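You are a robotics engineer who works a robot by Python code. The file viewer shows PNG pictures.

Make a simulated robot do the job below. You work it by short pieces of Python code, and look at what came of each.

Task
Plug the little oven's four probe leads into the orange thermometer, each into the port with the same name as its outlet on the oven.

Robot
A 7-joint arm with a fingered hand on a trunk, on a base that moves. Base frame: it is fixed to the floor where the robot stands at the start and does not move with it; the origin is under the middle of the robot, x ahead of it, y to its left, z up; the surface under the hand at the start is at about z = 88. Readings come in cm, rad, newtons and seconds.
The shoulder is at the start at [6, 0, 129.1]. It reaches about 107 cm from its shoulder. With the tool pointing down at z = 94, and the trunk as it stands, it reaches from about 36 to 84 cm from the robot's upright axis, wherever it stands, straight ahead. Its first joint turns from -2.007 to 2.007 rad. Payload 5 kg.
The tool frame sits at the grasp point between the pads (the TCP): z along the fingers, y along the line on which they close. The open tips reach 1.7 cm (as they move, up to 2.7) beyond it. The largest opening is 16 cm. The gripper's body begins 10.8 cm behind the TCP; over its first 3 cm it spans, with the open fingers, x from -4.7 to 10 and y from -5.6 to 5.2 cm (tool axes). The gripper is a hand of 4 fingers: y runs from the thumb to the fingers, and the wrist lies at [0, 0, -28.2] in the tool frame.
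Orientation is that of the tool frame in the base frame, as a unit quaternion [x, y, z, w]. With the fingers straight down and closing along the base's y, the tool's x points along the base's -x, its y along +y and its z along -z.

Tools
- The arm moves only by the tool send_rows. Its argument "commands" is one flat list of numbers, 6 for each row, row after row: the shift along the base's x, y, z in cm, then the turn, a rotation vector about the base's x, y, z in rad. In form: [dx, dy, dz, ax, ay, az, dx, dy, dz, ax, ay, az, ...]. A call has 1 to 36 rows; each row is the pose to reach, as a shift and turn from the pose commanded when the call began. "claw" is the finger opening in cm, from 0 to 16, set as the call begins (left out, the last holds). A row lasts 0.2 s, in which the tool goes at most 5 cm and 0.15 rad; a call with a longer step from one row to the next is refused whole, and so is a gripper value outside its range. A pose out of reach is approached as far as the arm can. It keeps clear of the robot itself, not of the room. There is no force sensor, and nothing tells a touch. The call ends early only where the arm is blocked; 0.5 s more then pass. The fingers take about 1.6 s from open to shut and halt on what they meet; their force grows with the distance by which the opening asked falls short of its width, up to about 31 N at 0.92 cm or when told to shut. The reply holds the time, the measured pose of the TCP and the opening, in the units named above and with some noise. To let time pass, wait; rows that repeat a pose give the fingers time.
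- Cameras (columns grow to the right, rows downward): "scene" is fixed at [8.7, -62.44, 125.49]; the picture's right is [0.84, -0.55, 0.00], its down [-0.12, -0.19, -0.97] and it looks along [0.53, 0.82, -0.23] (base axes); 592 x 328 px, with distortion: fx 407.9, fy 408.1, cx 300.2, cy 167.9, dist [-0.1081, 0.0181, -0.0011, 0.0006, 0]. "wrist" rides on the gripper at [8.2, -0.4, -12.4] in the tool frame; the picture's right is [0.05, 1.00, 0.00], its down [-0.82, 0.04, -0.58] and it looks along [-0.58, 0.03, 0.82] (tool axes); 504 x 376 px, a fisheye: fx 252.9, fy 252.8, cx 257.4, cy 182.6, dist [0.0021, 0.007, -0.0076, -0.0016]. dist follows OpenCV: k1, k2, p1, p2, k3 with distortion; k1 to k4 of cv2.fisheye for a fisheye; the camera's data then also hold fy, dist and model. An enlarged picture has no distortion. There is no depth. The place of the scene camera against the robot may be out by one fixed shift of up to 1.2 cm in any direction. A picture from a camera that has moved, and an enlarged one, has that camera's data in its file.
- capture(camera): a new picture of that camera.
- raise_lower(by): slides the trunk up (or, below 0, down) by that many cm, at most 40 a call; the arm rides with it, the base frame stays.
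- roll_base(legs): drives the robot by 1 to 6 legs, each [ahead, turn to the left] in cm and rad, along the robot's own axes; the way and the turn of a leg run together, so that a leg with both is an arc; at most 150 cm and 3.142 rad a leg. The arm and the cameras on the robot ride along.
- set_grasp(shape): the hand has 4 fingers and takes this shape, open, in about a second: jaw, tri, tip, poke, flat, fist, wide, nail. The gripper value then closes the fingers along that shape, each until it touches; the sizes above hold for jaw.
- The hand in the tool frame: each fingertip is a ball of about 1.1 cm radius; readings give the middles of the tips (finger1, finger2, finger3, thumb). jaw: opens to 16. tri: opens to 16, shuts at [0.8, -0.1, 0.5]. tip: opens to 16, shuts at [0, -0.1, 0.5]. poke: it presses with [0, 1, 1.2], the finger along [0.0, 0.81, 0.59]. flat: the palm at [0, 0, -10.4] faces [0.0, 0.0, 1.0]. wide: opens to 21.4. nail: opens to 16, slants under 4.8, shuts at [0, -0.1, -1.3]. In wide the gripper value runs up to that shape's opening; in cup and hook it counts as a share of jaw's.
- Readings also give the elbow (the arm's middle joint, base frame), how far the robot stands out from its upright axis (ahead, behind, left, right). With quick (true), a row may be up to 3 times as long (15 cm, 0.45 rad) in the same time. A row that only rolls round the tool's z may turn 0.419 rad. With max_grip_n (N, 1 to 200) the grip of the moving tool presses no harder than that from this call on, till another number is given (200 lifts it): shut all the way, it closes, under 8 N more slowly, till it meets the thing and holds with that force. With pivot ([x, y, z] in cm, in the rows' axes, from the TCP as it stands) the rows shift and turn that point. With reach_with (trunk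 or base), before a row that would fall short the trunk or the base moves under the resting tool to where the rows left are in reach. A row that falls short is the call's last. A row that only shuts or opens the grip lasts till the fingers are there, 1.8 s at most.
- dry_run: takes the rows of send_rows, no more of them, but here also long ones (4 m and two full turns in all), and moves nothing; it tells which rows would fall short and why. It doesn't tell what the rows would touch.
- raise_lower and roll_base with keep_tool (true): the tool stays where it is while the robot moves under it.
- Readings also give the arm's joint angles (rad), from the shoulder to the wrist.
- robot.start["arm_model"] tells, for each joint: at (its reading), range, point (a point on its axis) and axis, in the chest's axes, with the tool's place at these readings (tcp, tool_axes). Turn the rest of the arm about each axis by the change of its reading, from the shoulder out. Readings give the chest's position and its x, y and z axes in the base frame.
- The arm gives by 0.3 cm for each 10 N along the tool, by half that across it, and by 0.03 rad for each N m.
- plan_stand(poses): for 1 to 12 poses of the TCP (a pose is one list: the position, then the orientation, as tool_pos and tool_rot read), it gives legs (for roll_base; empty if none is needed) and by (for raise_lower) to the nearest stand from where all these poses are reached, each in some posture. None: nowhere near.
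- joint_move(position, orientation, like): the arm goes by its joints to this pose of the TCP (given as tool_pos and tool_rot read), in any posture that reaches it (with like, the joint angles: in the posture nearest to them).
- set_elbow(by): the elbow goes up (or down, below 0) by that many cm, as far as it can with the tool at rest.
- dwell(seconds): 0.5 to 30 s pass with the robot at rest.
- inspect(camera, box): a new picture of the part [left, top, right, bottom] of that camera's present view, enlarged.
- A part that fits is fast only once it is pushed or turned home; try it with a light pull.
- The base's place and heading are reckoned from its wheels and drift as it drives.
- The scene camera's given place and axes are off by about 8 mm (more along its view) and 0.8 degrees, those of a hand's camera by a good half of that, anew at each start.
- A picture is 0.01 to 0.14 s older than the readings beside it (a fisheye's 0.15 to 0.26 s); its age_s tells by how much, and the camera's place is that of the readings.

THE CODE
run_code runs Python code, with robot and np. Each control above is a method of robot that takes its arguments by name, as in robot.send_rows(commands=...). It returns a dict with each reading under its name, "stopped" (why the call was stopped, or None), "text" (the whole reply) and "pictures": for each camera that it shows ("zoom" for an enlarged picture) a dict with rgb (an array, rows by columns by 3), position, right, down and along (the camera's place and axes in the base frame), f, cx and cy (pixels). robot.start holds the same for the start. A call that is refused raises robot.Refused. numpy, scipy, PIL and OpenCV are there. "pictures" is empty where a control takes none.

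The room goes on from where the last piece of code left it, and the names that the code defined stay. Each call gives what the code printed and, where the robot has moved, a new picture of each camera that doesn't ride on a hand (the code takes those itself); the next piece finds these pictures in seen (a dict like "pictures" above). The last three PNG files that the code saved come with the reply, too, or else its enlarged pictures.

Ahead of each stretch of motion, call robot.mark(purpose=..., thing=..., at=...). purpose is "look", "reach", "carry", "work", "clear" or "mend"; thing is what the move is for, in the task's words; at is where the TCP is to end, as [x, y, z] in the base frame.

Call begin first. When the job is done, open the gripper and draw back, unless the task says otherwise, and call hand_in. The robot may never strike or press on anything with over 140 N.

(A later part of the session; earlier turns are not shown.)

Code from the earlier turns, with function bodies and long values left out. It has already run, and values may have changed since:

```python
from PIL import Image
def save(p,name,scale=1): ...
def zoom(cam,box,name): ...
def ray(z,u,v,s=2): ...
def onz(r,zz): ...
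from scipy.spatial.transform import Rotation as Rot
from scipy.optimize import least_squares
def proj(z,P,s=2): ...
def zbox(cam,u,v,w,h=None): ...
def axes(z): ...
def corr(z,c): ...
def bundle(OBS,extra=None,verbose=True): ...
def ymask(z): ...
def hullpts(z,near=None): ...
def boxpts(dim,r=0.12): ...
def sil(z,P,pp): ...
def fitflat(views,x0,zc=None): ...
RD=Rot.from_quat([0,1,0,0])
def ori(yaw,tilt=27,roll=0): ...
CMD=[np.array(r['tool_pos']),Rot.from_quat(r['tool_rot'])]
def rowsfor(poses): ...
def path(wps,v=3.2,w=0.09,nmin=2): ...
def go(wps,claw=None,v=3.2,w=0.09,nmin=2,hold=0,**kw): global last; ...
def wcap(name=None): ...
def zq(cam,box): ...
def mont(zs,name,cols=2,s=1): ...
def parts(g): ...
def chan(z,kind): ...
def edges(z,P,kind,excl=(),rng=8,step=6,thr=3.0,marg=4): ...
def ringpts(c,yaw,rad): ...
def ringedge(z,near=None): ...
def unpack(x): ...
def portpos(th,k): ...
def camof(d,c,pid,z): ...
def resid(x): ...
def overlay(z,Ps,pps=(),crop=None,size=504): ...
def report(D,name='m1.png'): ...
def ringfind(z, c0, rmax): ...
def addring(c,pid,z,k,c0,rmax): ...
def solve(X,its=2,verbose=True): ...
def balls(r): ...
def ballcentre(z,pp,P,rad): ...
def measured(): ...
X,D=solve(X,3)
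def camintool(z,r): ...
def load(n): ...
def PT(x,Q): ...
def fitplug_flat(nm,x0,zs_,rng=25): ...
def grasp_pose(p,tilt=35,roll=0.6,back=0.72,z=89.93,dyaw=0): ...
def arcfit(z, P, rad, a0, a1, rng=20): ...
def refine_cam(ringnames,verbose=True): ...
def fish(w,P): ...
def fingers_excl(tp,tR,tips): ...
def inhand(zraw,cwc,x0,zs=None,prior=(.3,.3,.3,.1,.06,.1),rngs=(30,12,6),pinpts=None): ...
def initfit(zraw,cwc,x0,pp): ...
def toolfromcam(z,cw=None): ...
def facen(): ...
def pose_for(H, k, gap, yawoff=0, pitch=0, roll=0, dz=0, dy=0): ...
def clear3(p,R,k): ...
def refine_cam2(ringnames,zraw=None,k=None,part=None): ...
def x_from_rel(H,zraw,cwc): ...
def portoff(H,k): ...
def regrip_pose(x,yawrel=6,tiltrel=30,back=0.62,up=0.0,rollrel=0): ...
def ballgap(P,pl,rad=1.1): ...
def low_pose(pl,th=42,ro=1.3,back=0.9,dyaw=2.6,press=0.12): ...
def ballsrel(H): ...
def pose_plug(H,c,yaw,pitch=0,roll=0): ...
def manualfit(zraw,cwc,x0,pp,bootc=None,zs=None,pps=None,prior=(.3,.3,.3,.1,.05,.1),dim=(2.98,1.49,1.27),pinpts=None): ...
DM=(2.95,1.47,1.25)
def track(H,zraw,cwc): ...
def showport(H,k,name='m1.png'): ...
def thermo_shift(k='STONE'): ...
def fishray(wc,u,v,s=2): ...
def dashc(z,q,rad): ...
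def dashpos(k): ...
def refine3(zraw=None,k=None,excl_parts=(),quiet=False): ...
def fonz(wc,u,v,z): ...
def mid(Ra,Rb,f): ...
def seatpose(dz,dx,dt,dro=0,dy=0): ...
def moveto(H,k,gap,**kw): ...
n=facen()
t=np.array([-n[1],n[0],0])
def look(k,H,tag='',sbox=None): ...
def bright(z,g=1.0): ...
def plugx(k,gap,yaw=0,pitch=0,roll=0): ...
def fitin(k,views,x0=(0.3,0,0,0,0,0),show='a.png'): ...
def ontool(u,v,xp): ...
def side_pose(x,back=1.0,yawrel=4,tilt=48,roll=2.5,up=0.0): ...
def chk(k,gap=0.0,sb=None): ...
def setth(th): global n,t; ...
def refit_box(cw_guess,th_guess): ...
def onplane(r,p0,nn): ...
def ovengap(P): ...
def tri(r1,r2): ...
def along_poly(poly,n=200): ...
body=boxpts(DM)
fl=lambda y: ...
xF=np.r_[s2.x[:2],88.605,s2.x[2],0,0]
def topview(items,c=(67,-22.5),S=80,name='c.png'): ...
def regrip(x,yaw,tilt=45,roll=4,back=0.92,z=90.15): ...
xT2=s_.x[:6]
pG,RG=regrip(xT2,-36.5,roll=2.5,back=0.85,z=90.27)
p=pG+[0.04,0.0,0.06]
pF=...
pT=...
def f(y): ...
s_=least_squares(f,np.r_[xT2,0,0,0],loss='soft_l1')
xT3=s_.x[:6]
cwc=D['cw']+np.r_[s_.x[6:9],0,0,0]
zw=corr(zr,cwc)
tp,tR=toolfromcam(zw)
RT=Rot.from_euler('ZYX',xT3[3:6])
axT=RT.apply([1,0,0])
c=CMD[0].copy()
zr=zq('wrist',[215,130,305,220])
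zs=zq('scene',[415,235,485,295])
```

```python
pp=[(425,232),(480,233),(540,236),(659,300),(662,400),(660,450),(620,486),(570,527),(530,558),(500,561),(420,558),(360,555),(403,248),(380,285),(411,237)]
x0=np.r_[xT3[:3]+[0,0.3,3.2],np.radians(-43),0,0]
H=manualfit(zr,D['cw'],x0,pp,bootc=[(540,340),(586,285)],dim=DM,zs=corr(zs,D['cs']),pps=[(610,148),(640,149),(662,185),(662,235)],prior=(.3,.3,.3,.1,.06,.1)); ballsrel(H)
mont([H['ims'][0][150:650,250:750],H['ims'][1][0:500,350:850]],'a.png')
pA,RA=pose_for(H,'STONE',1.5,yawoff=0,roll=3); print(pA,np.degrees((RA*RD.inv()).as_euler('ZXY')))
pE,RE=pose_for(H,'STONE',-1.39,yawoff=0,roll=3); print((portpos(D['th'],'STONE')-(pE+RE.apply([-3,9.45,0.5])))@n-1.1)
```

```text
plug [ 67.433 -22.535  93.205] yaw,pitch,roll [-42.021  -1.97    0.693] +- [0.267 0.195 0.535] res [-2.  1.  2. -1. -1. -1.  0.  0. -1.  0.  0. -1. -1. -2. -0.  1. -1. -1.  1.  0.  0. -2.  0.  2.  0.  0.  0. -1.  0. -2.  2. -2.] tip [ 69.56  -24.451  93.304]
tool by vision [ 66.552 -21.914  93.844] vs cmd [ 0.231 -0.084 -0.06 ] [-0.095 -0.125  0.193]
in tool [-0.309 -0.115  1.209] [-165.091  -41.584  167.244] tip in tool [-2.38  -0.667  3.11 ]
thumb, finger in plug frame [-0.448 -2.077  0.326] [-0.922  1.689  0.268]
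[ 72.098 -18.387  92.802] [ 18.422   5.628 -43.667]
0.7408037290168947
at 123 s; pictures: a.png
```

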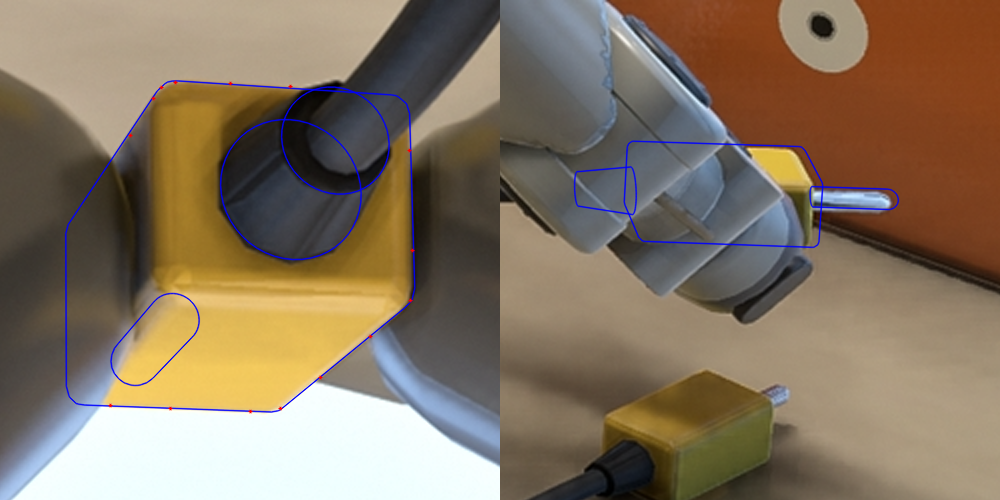

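```python
c=CMD[0].copy(); R0=CMD[1]
pA,RA=pose_for(H,'STONE',1.5,yawoff=-1.0,roll=3); pA=pA+[0,0.03,0.1]
wps=[(np.array([67.3,-20.6,94.6]),mid(R0,RA,0.4)),(np.array([69.8,-19.0,94.0]),mid(R0,RA,0.85)),(pA,RA)]
for p,R in wps: print(p.round(1),'f1',(p+R.apply([3,9.6,0.4])).round(1),'f3',(p+R.apply([-3,9.6,0.4])).round(1))
robot.mark(purpose='carry',thing='STONE plug',at=[float(v) for v in pA])
go(wps,v=2.0,w=0.1,claw=0,max_grip_n=20,hold=3)
zr=zq('wrist',[215,130,305,220]); save(zr,'b.png',2)
zs=zq('scene',[420,222,480,267]); save(zs,'c.png',2)
w=wcap('a.png')
```

```text
[ 67.3 -20.6  94.6] f1 [ 67.4 -10.7  92.9] f3 [ 71.6 -11.8  97.1]
[ 69.8 -19.   94. ] f1 [66.2 -9.7 92.5] f3 [70.5 -9.3 96.6]
[ 72.1 -18.3  92.9] f1 [67.3 -9.5 91.5] f3 [71.6 -8.6 95.6]
15 rows t 125.7 stopped None pos [72.05, -18.16, 92.76] err [-0.034  0.103 -0.142] roterr deg [ 0.143 -0.06  -0.121] open 0.88 tips [[3.0, 10.11, 0.23], [0.01, 1.45, 0.58], [-3.1, 9.5, 0.47], [-0.03, -1.76, 0.44]]
at 126 s; pictures: scene, b.png, c.png, a.png
```

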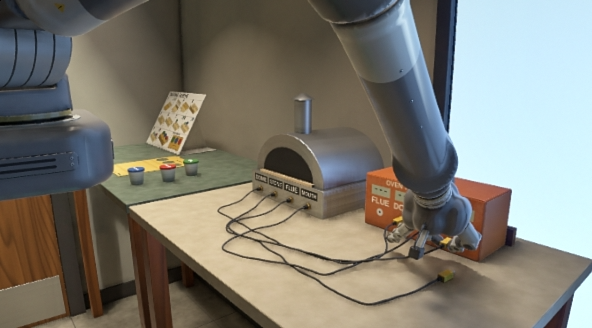

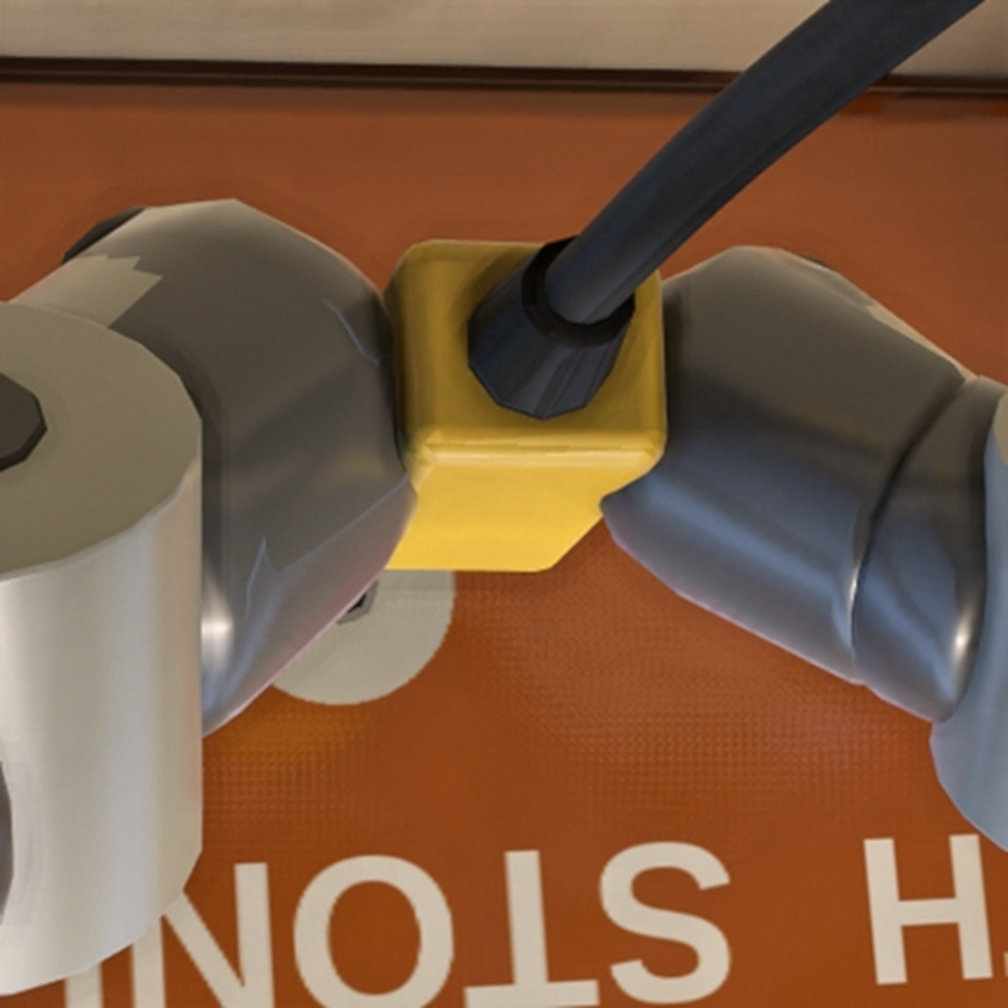

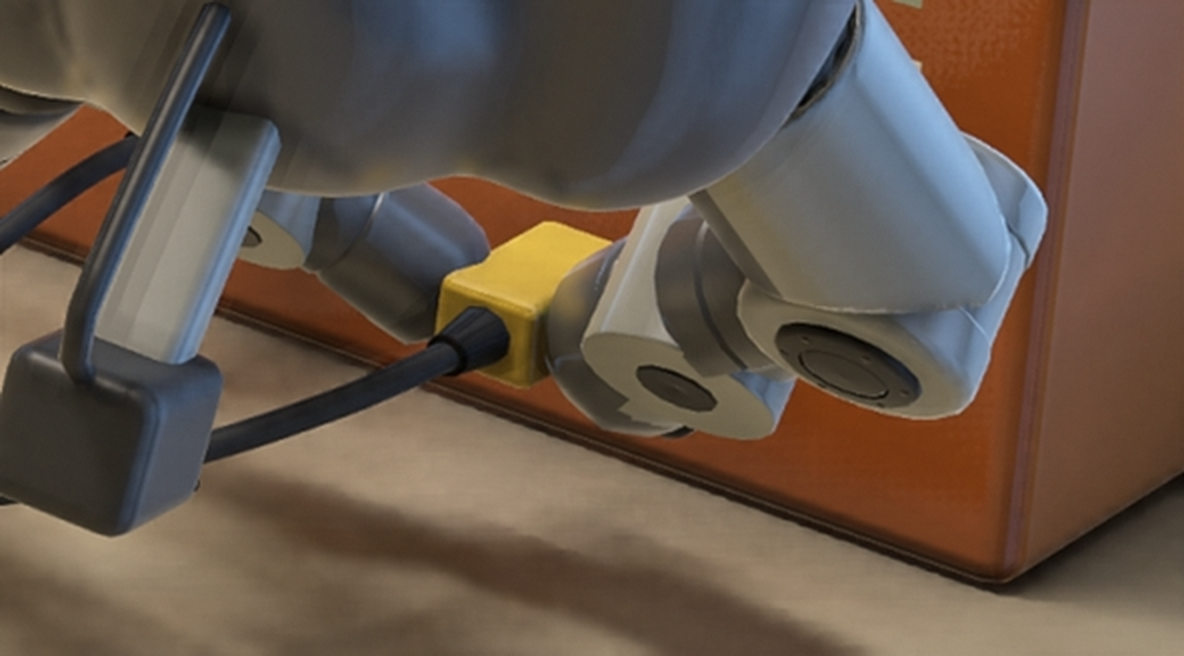

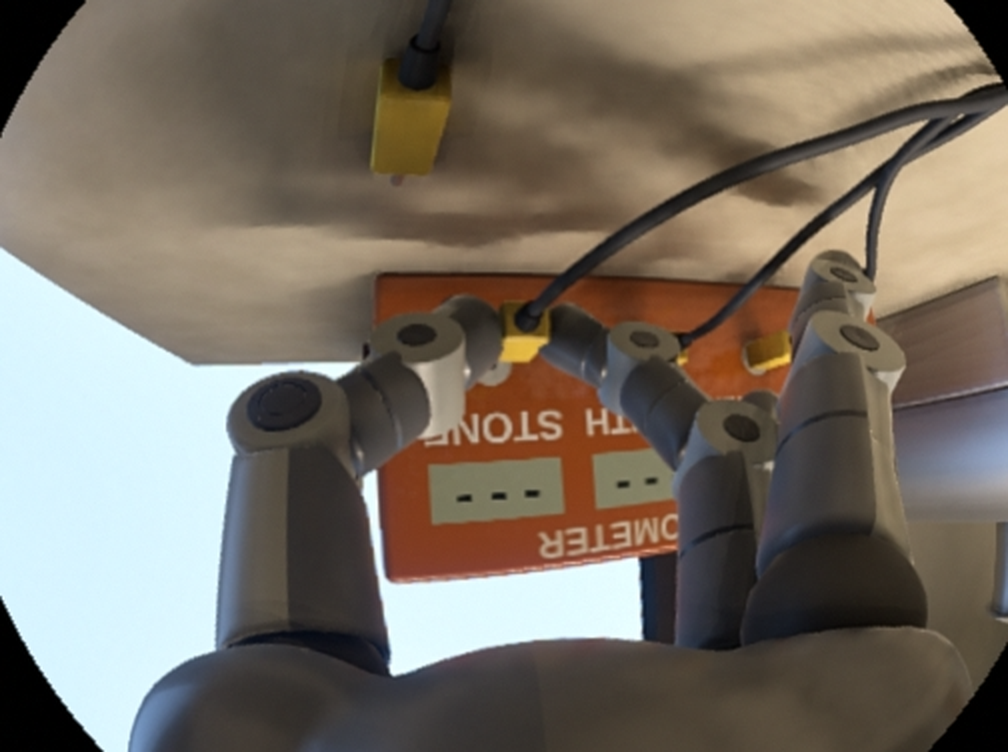

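```python
cwc=refine3(zr,'STONE')
pp=[(430,240),(480,241),(535,243),(662,300),(667,400),(664,455),(645,473),(590,527),(555,565),(530,571),(460,571),(395,569),(405,254),(390,282),(415,243)]
pps=[(441,285),(437,325),(452,269),(510,240),(548,222),(600,237),(490,376),(525,388),(545,378)]
H=manualfit(zr,cwc,x_from_rel(H,zr,cwc),pp,bootc=[(541,349),(580,295)],zs=corr(zs,D['cs']),pps=pps,dim=DM); ballsrel(H); o=portoff(H,'STONE')
mont([H['ims'][0][150:750,200:800],H['ims'][1][0:600,250:850]],'a.png'); showport(H,'STONE','c.png')
p,R=pose_for(H,'STONE',-1.39,roll=3); print(p,np.degrees((R*RD.inv()).as_euler('ZXY')),'clear3',clear3(p,R,'STONE'),[(portpos(D['th'],'STONE')-(p+R.apply(f)))@n-1.1 for f in ([-3,8.5,0.9],[-3,7.5,1.2])])
```

```text
cam dp [-0.011 -0.079  0.035  0.001 -0.002 -0.001] dashes 6 [0.01 0.01 0.24 0.03 0.03 0.03] [('DOME', 81, 0.56), ('STONE', 54, 0.68)]
plug [ 73.104 -17.912  92.013] yaw,pitch,roll [ 8.024 -0.936  2.328] +- [0.251 0.201 0.522] res [-0.  1.  1.  0.  0. -0. -1. -1.  2. -0.  1. -0. -1. -0. -1.  1. -2.  0. -0.  0. -1.  2. -0. -3. -1.  0. -1. -0.  0.  0.  0.  1. -1. -0. -0.  0.  0.] tip [ 75.94  -17.512  92.06 ]
tool by vision [ 72.074 -18.238  92.627] vs cmd [-0.01   0.026 -0.275] [ 0.071  0.051 -0.254]
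in tool [-0.36  -0.054  1.188] [-168.01   -41.151  168.44 ] tip in tool [-2.47  -0.502  3.073]
thumb, finger in plug frame [-0.468 -1.819  0.224] [-0.907  1.363  0.293]
tip from port: along -1.49 left 0.226 up -0.073  yaw off 0.75 pitch -0.94
[ 74.961 -18.052  92.762] [ 16.331   6.523 -42.816] clear3 0.3234558493611983 [np.float64(-0.042277640569517994), np.float64(-0.39611988887969585)]
at 126 s; pictures: a.png, c.png
```

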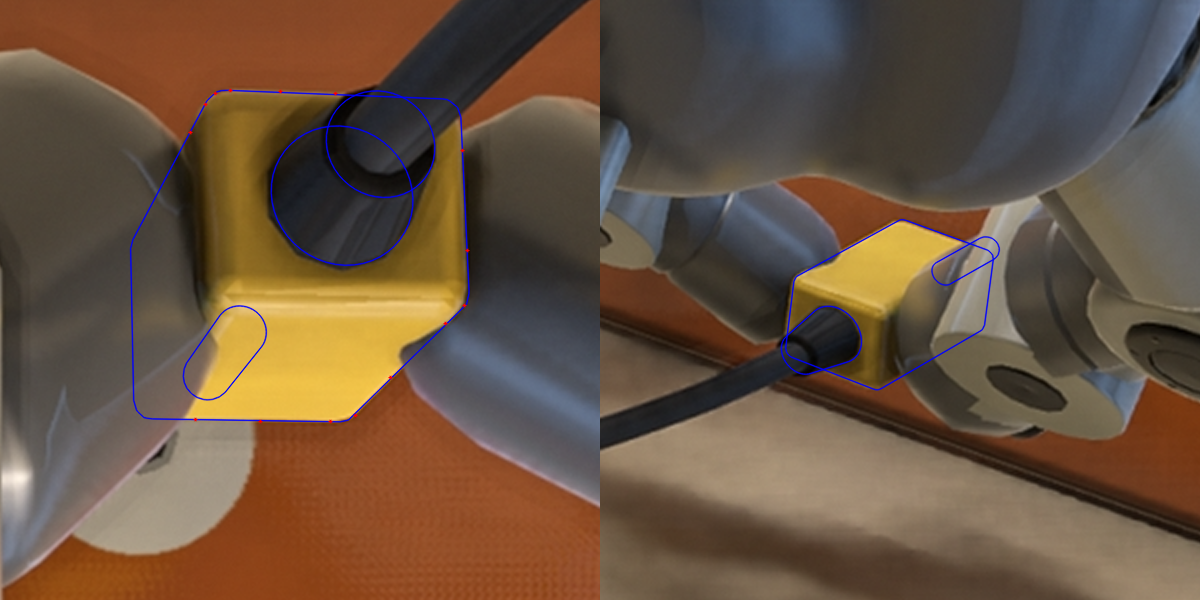

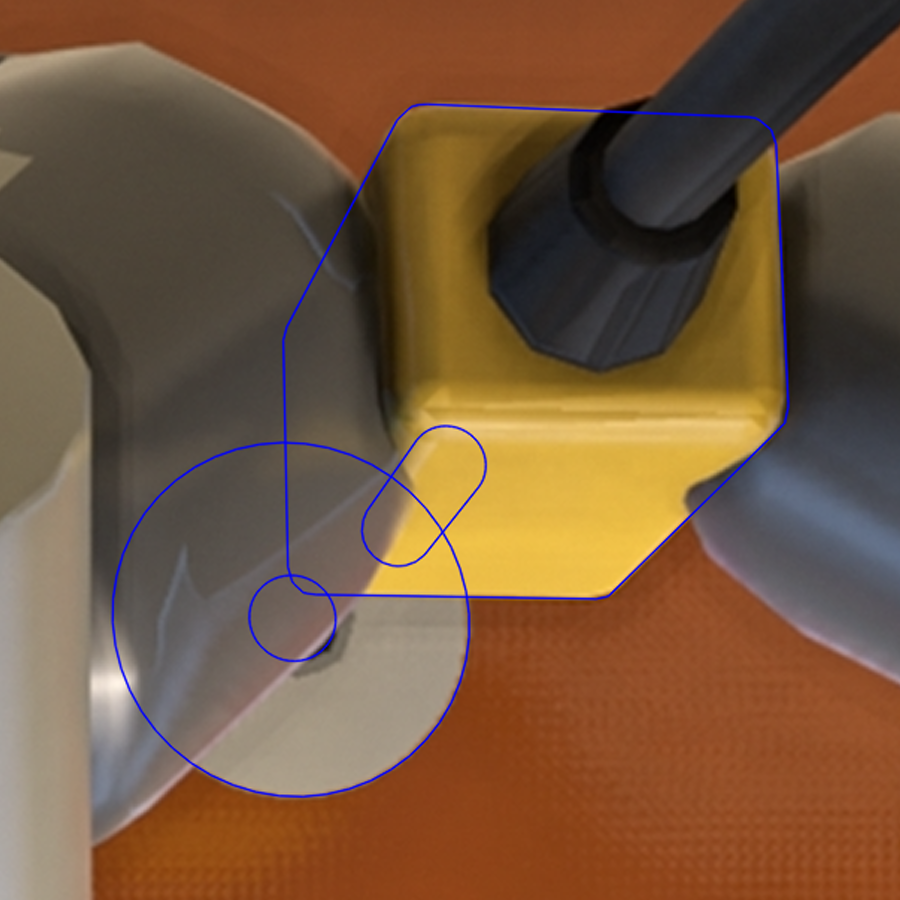

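```python
p,R=moveto(H,'STONE',0.45,yawoff=0.5,pitch=-0.6,roll=2.5); print(p-CMD[0])
go([(p+[0,0,-0.05],R)],v=0.6,hold=3)
SB=[435,228,475,260]
zr,cwc,Hn,zs=look('STONE',H,sbox=SB); save(zr,'c.png',2)
```

```text
[ 1.062 -0.081  0.091]
6 rows t 128.5 stopped None pos [73.13, -18.21, 92.74] err [-0.016  0.134 -0.203] roterr deg [0.364 0.005 0.061] open 0.91 tips [[3.02, 10.49, 0.01], [0.03, 1.5, 0.68], [-2.98, 9.31, 0.54], [-0.03, -1.79, 0.4]]
tool vs cmd [-0.064 -0.078 -0.298]
tip from port: along -0.516 left -0.085 up -0.068  yaw off 0.7 pitch -0.72
at 129 s; pictures: scene, a.png, b.png, c.png
```

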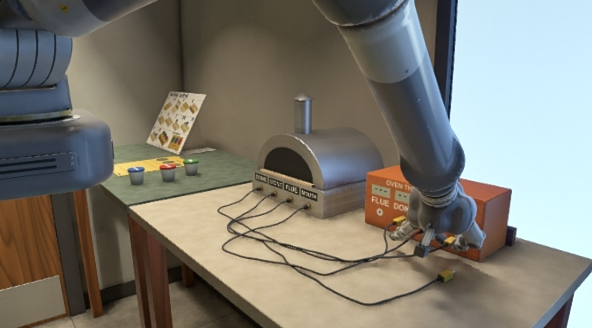

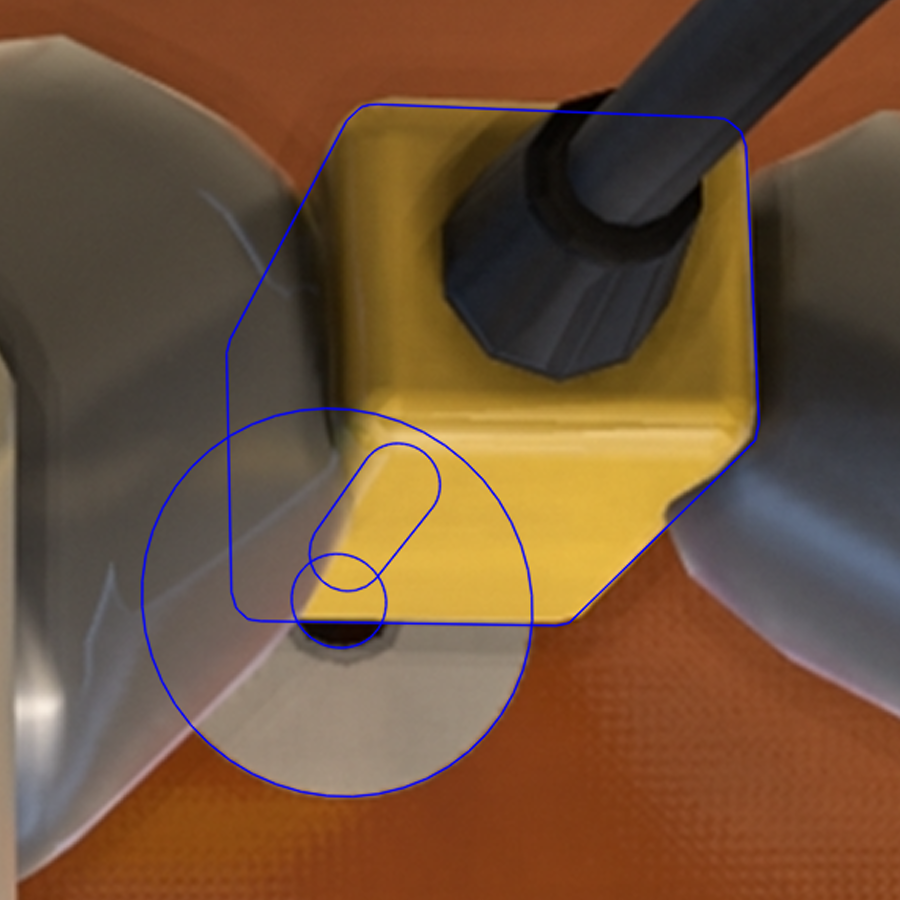

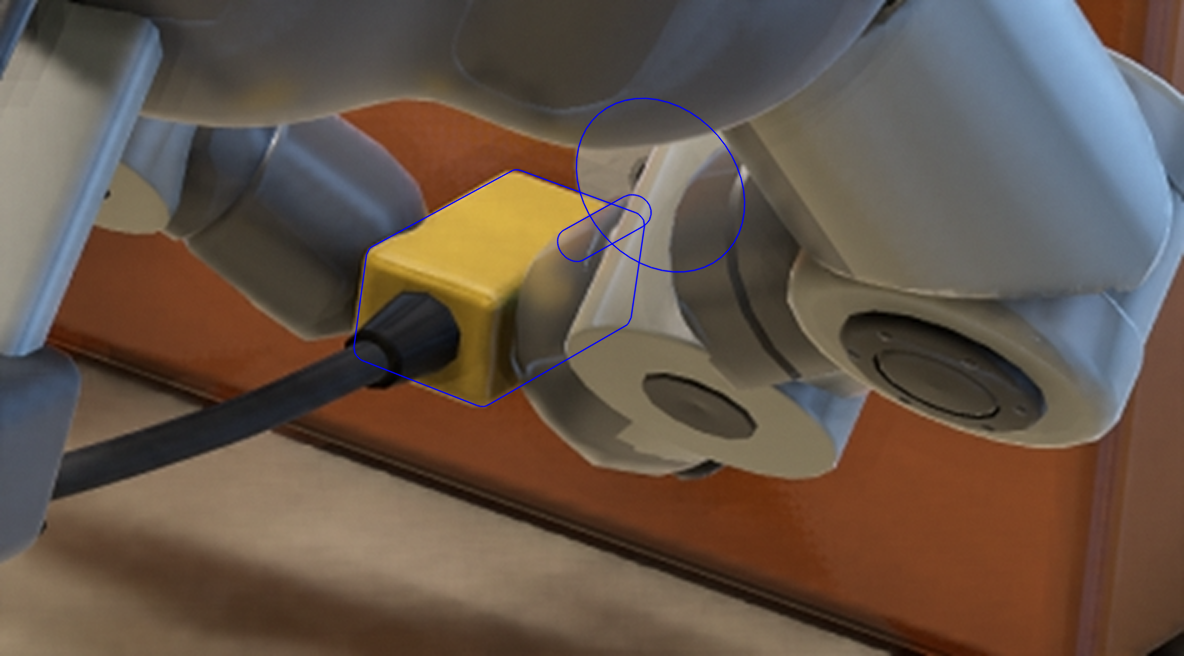

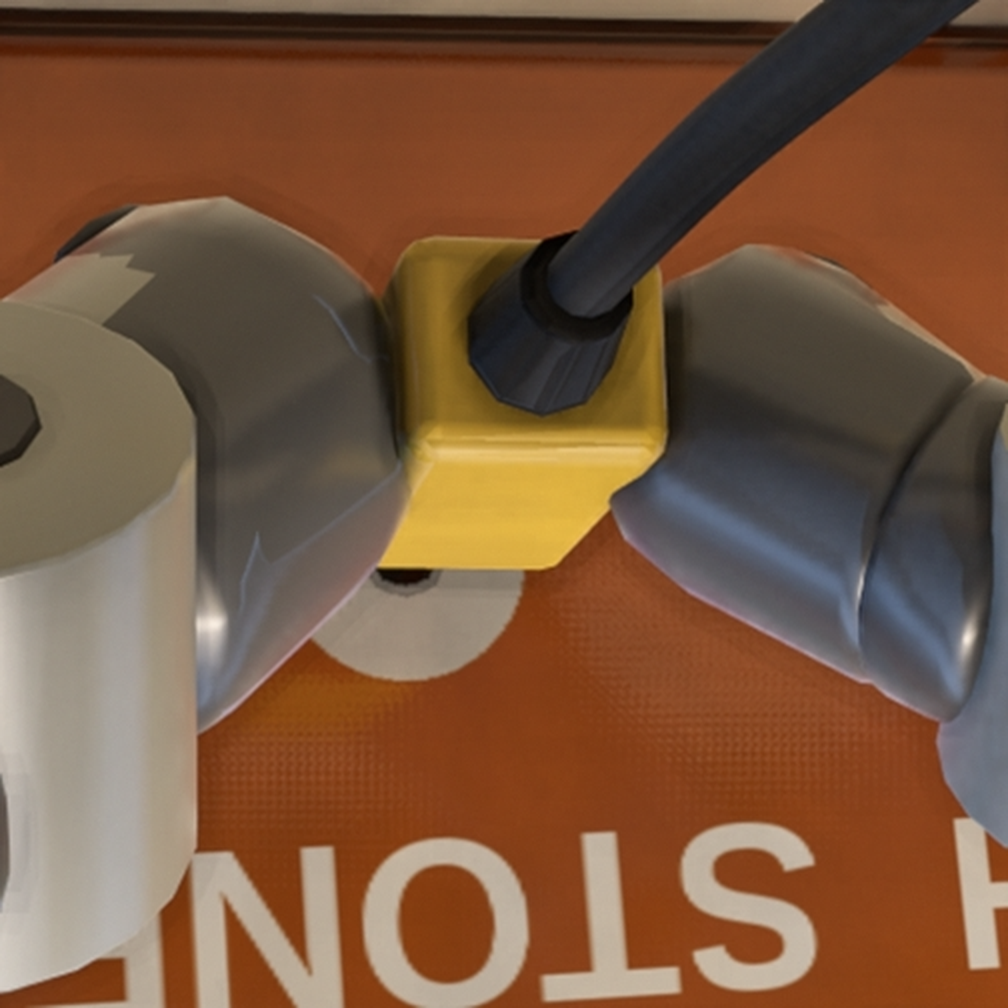

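```python
base=CMD[0]+0.09*t+[0,0,0.09]; Rb=CMD[1]
robot.mark(purpose='work',thing='STONE plug into the STONE port',at=[float(v) for v in base+1.9*n])
go([(base+0.25*n,Rb),(base+1.4*n+[0,0,-0.02],Rb)],v=0.35,hold=2)
zr,cwc,Hn,zs=look('STONE',H,sbox=SB); save(zr,'c.png',2)
```

```text
9 rows t 130.8 stopped None pos [74.38, -18.15, 93.05] err [-0.143 -0.072  0.037] roterr deg [0.35  0.111 0.073] open 0.93 tips [[3.01, 10.18, 0.24], [0.01, 1.57, 0.53], [-3.05, 9.47, 0.5], [-0.04, -1.69, 0.46]]
tool vs cmd [-0.108 -0.159 -0.117]
tip from port: along 0.828 left -0.061 up 0.178  yaw off 0.82 pitch -0.65
at 131 s; pictures: scene, a.png, b.png, c.png
```

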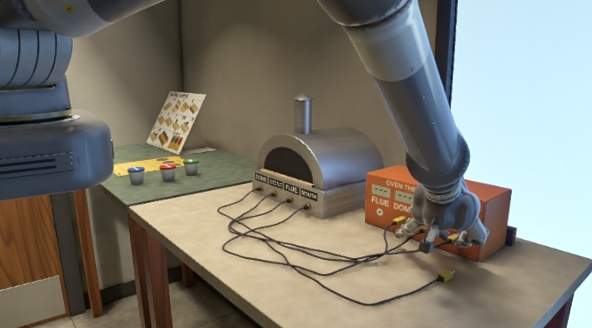

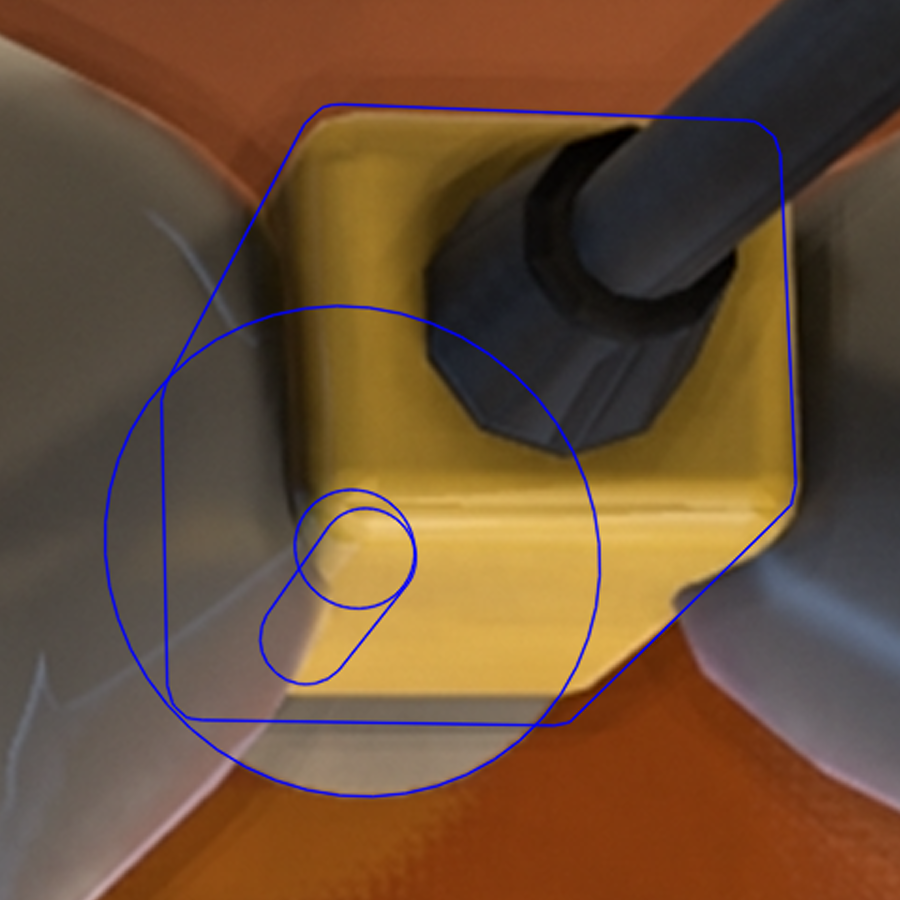

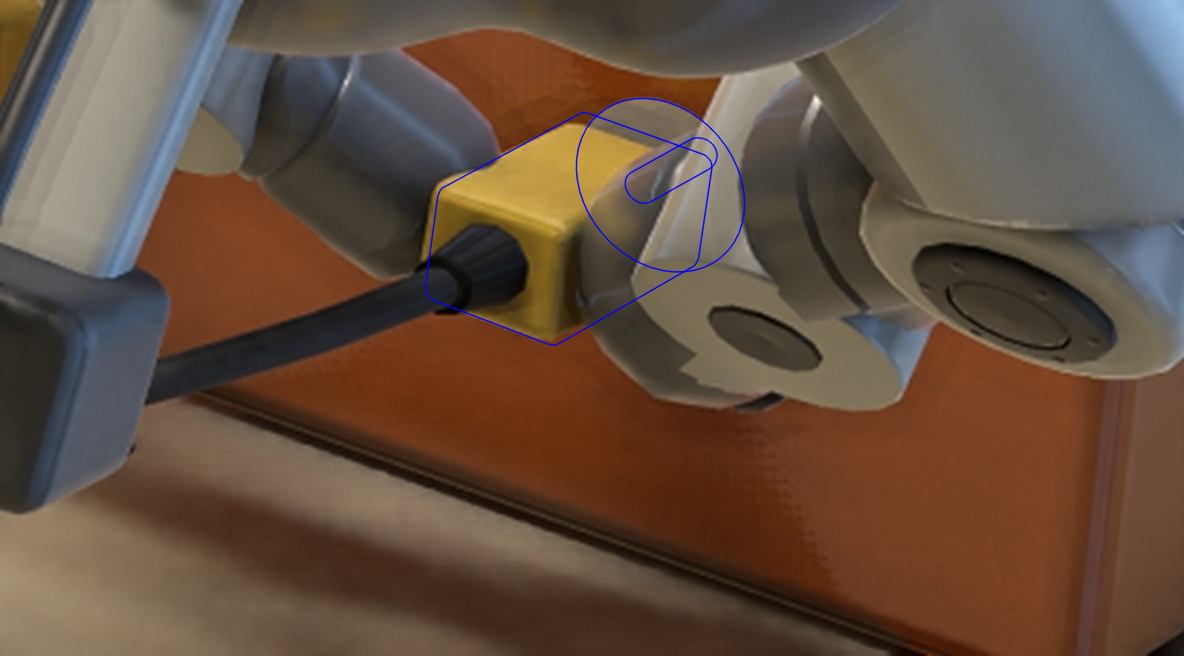

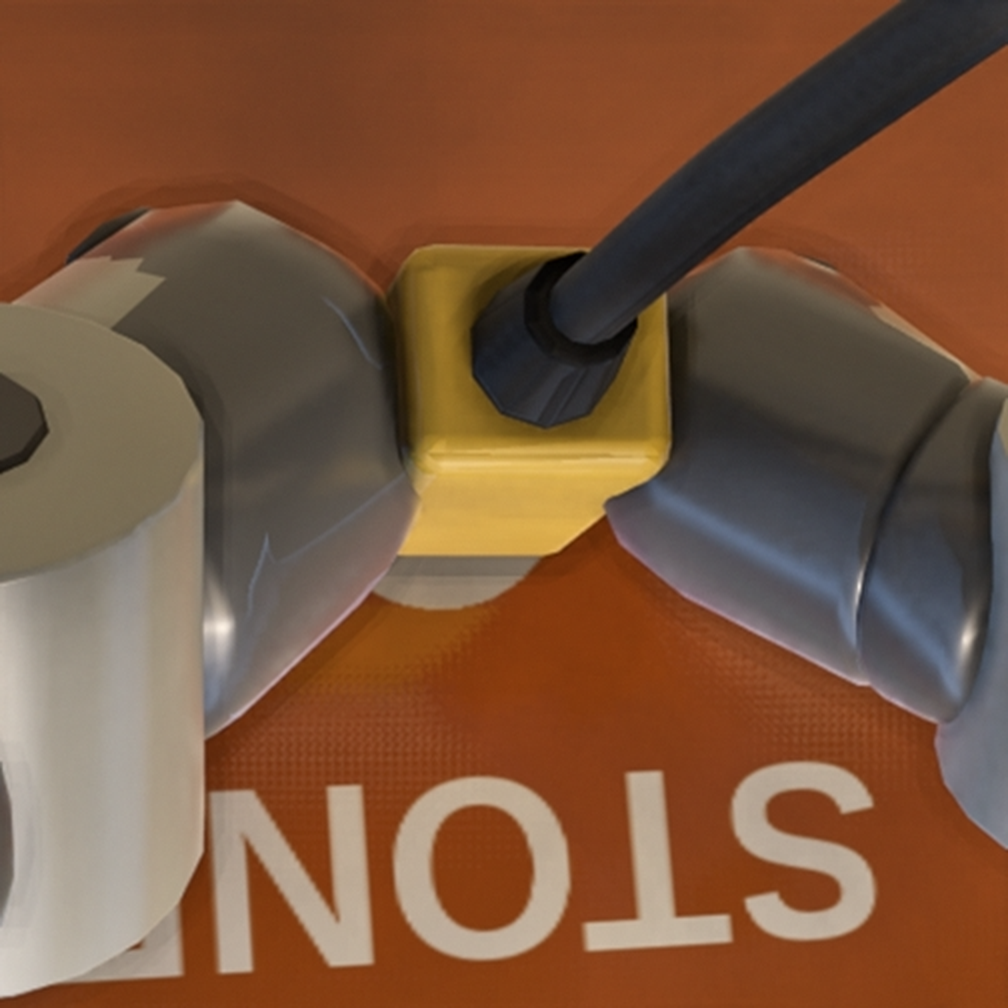

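```python
y,xS=fitin('STONE',[(corr(zr,cwc),[(430,244),(500,246),(570,249),(669,330),(671,420),(668,458),(650,480),(590,528),(565,548),(540,555),(470,554),(405,554),(405,258),(390,288)],2),
 (corr(zs,D['cs']),[(430,205),(422,255),(445,182),(520,148),(570,123),(620,135),(500,324),(548,342),(575,328)],2.5)],x0=(0.6,0,2,2,0,0))
```

```text
STONE gap,yaw,pitch,roll,dy,dz [ 0.7   2.23  2.64  2.91 -0.    0.04] +- [0.06 0.4  0.29 0.68 0.02 0.01] res 0.46
at 131 s; pictures: a.png
```

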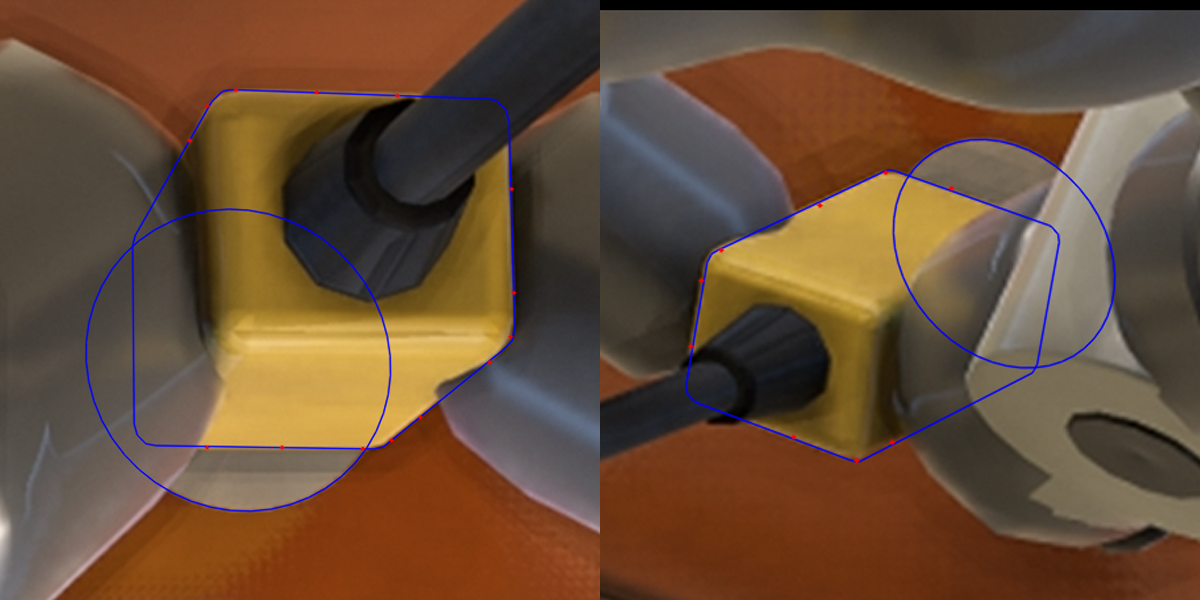

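```python
b2=CMD[0]+0.12*t
go([(b2+0.25*n+[0,0,-0.2],Rb),(b2+0.75*n+[0,0,-0.31],Rb),(b2+1.28*n+[0,0,-0.34],Rb)],v=0.26,hold=2,claw=0,max_grip_n=24)
zw,zsc,cwc=chk('STONE',0.0); thermo_shift('FLUE') if False else None; wcap('c.png');
```

```text
10 rows t 132.9 stopped None pos [75.16, -17.89, 92.82] err [-0.617 -0.093  0.147] roterr deg [ 0.26   0.255 -0.076] open 1.0 tips [[3.01, 10.18, 0.24], [0.01, 1.57, 0.53], [-3.05, 9.47, 0.5], [0.04, -1.57, 0.34]]
vs cmd along,left,up [-0.628 -0.217 -0.026] pinch from face 2.017123126244504 clear3 0.2735884451351056
at 133 s; pictures: scene, a.png, b.png, c.png
```

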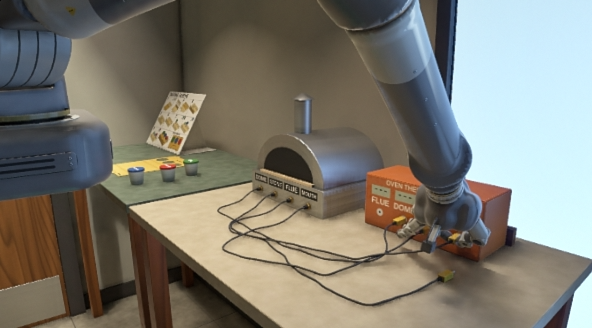

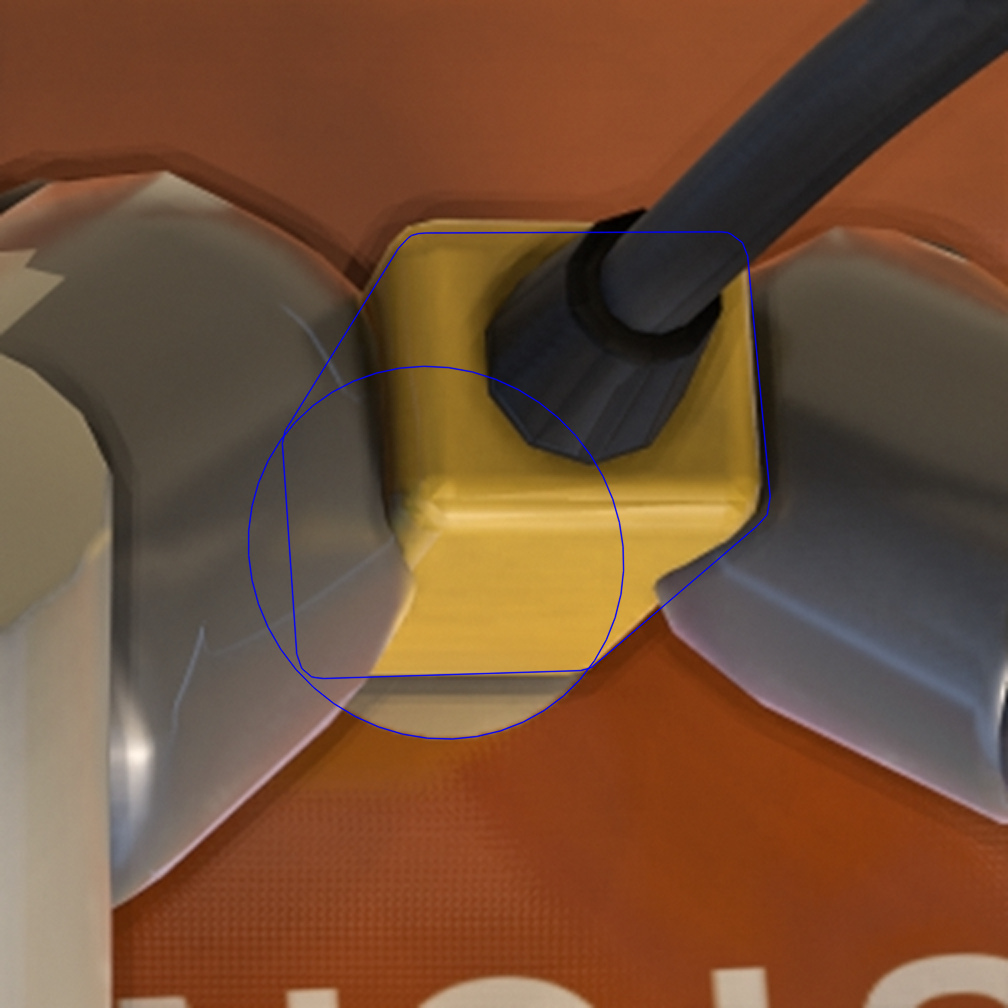

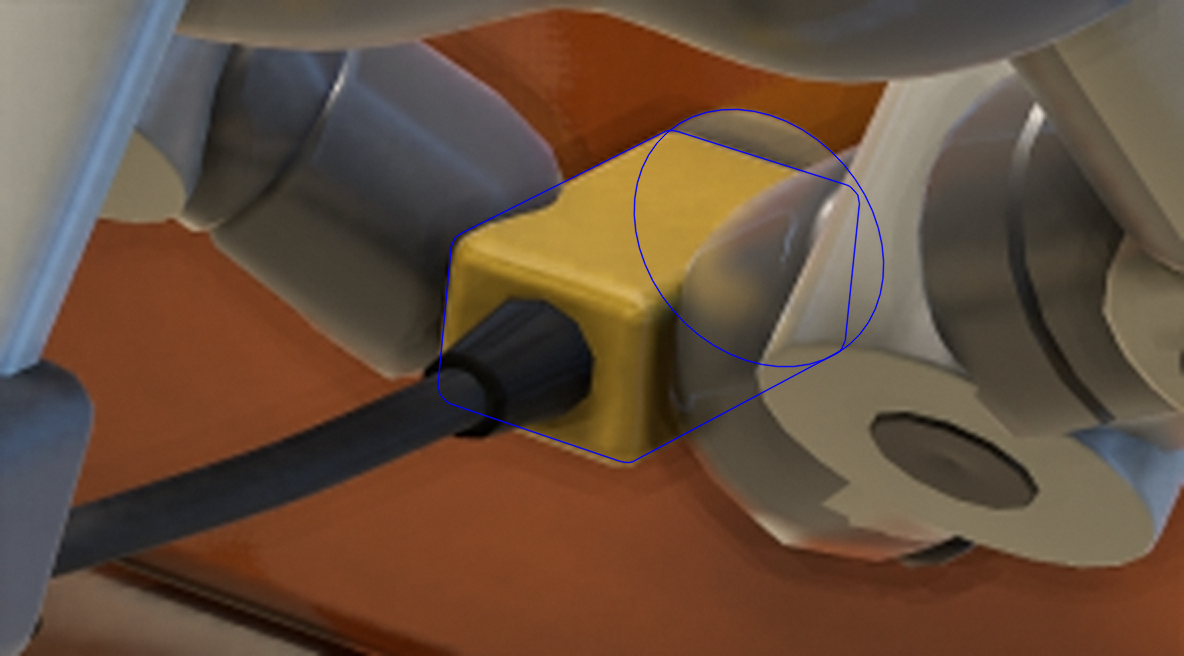

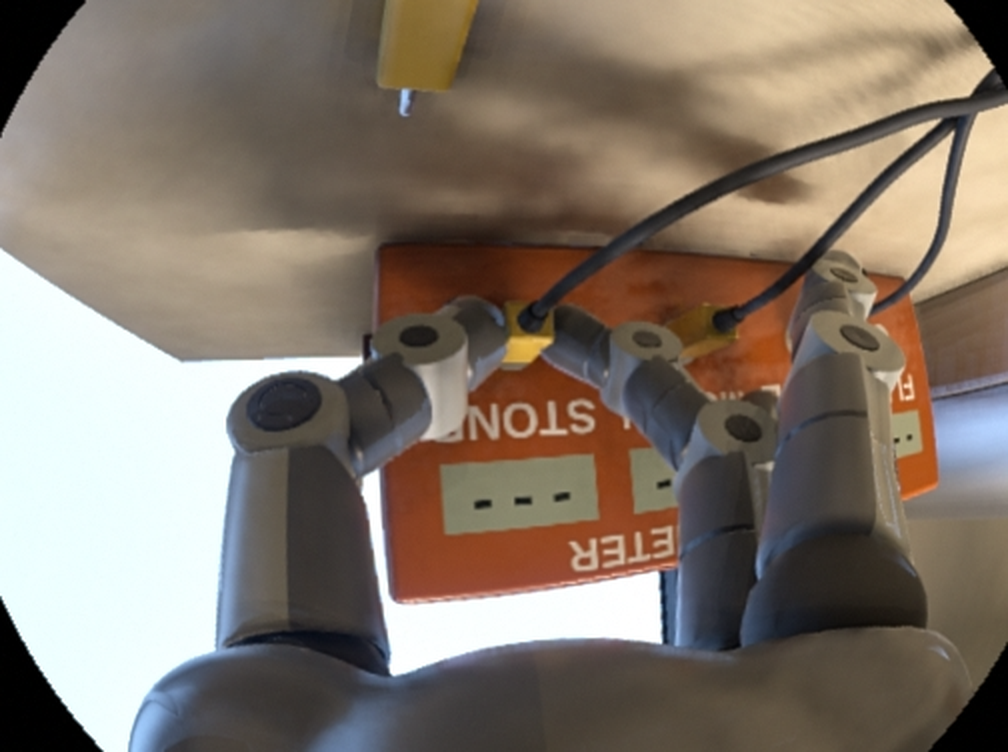

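```python
neutral=CMD[0]-0.58*n+[0,0,0.22]-0.05*t
go([(neutral,Rb)],v=0.4)
robot.mark(purpose='work',thing='STONE plug (light pull to check)',at=[float(v) for v in neutral-0.45*n])
go([(neutral-0.05*n,Rb),(neutral-0.45*n+[0,0,0.05],Rb)],v=0.2,claw=1.0,max_grip_n=4,hold=2)
zw,zsc,cwc=chk('STONE',0.0); zo4=zq('scene',[215,190,470,328]); save(zo4,'c.png',2)
```

```text
2 rows t 133.5 stopped None pos [75.12, -17.91, 92.83] err [-0.088  0.01  -0.063] roterr deg [ 0.26   0.255 -0.076] open 0.99 tips [[3.01, 10.18, 0.24], [0.01, 1.57, 0.53], [-3.05, 9.47, 0.5], [0.04, -1.57, 0.34]]
6 rows t 135.2 stopped None pos [74.86, -17.96, 93.0] err [0.098 0.017 0.057] roterr deg [ 0.168  0.136 -0.129] open 1.26 tips [[3.0, 10.35, 0.11], [-0.09, 1.68, 0.71], [-3.07, 9.97, 0.22], [0.09, -1.81, 0.39]]
vs cmd along,left,up [ 0.056 -0.084 -0.101] pinch from face 2.3624629546098412 clear3 0.9000429239107355
at 135 s; pictures: scene, a.png, b.png, c.png
```

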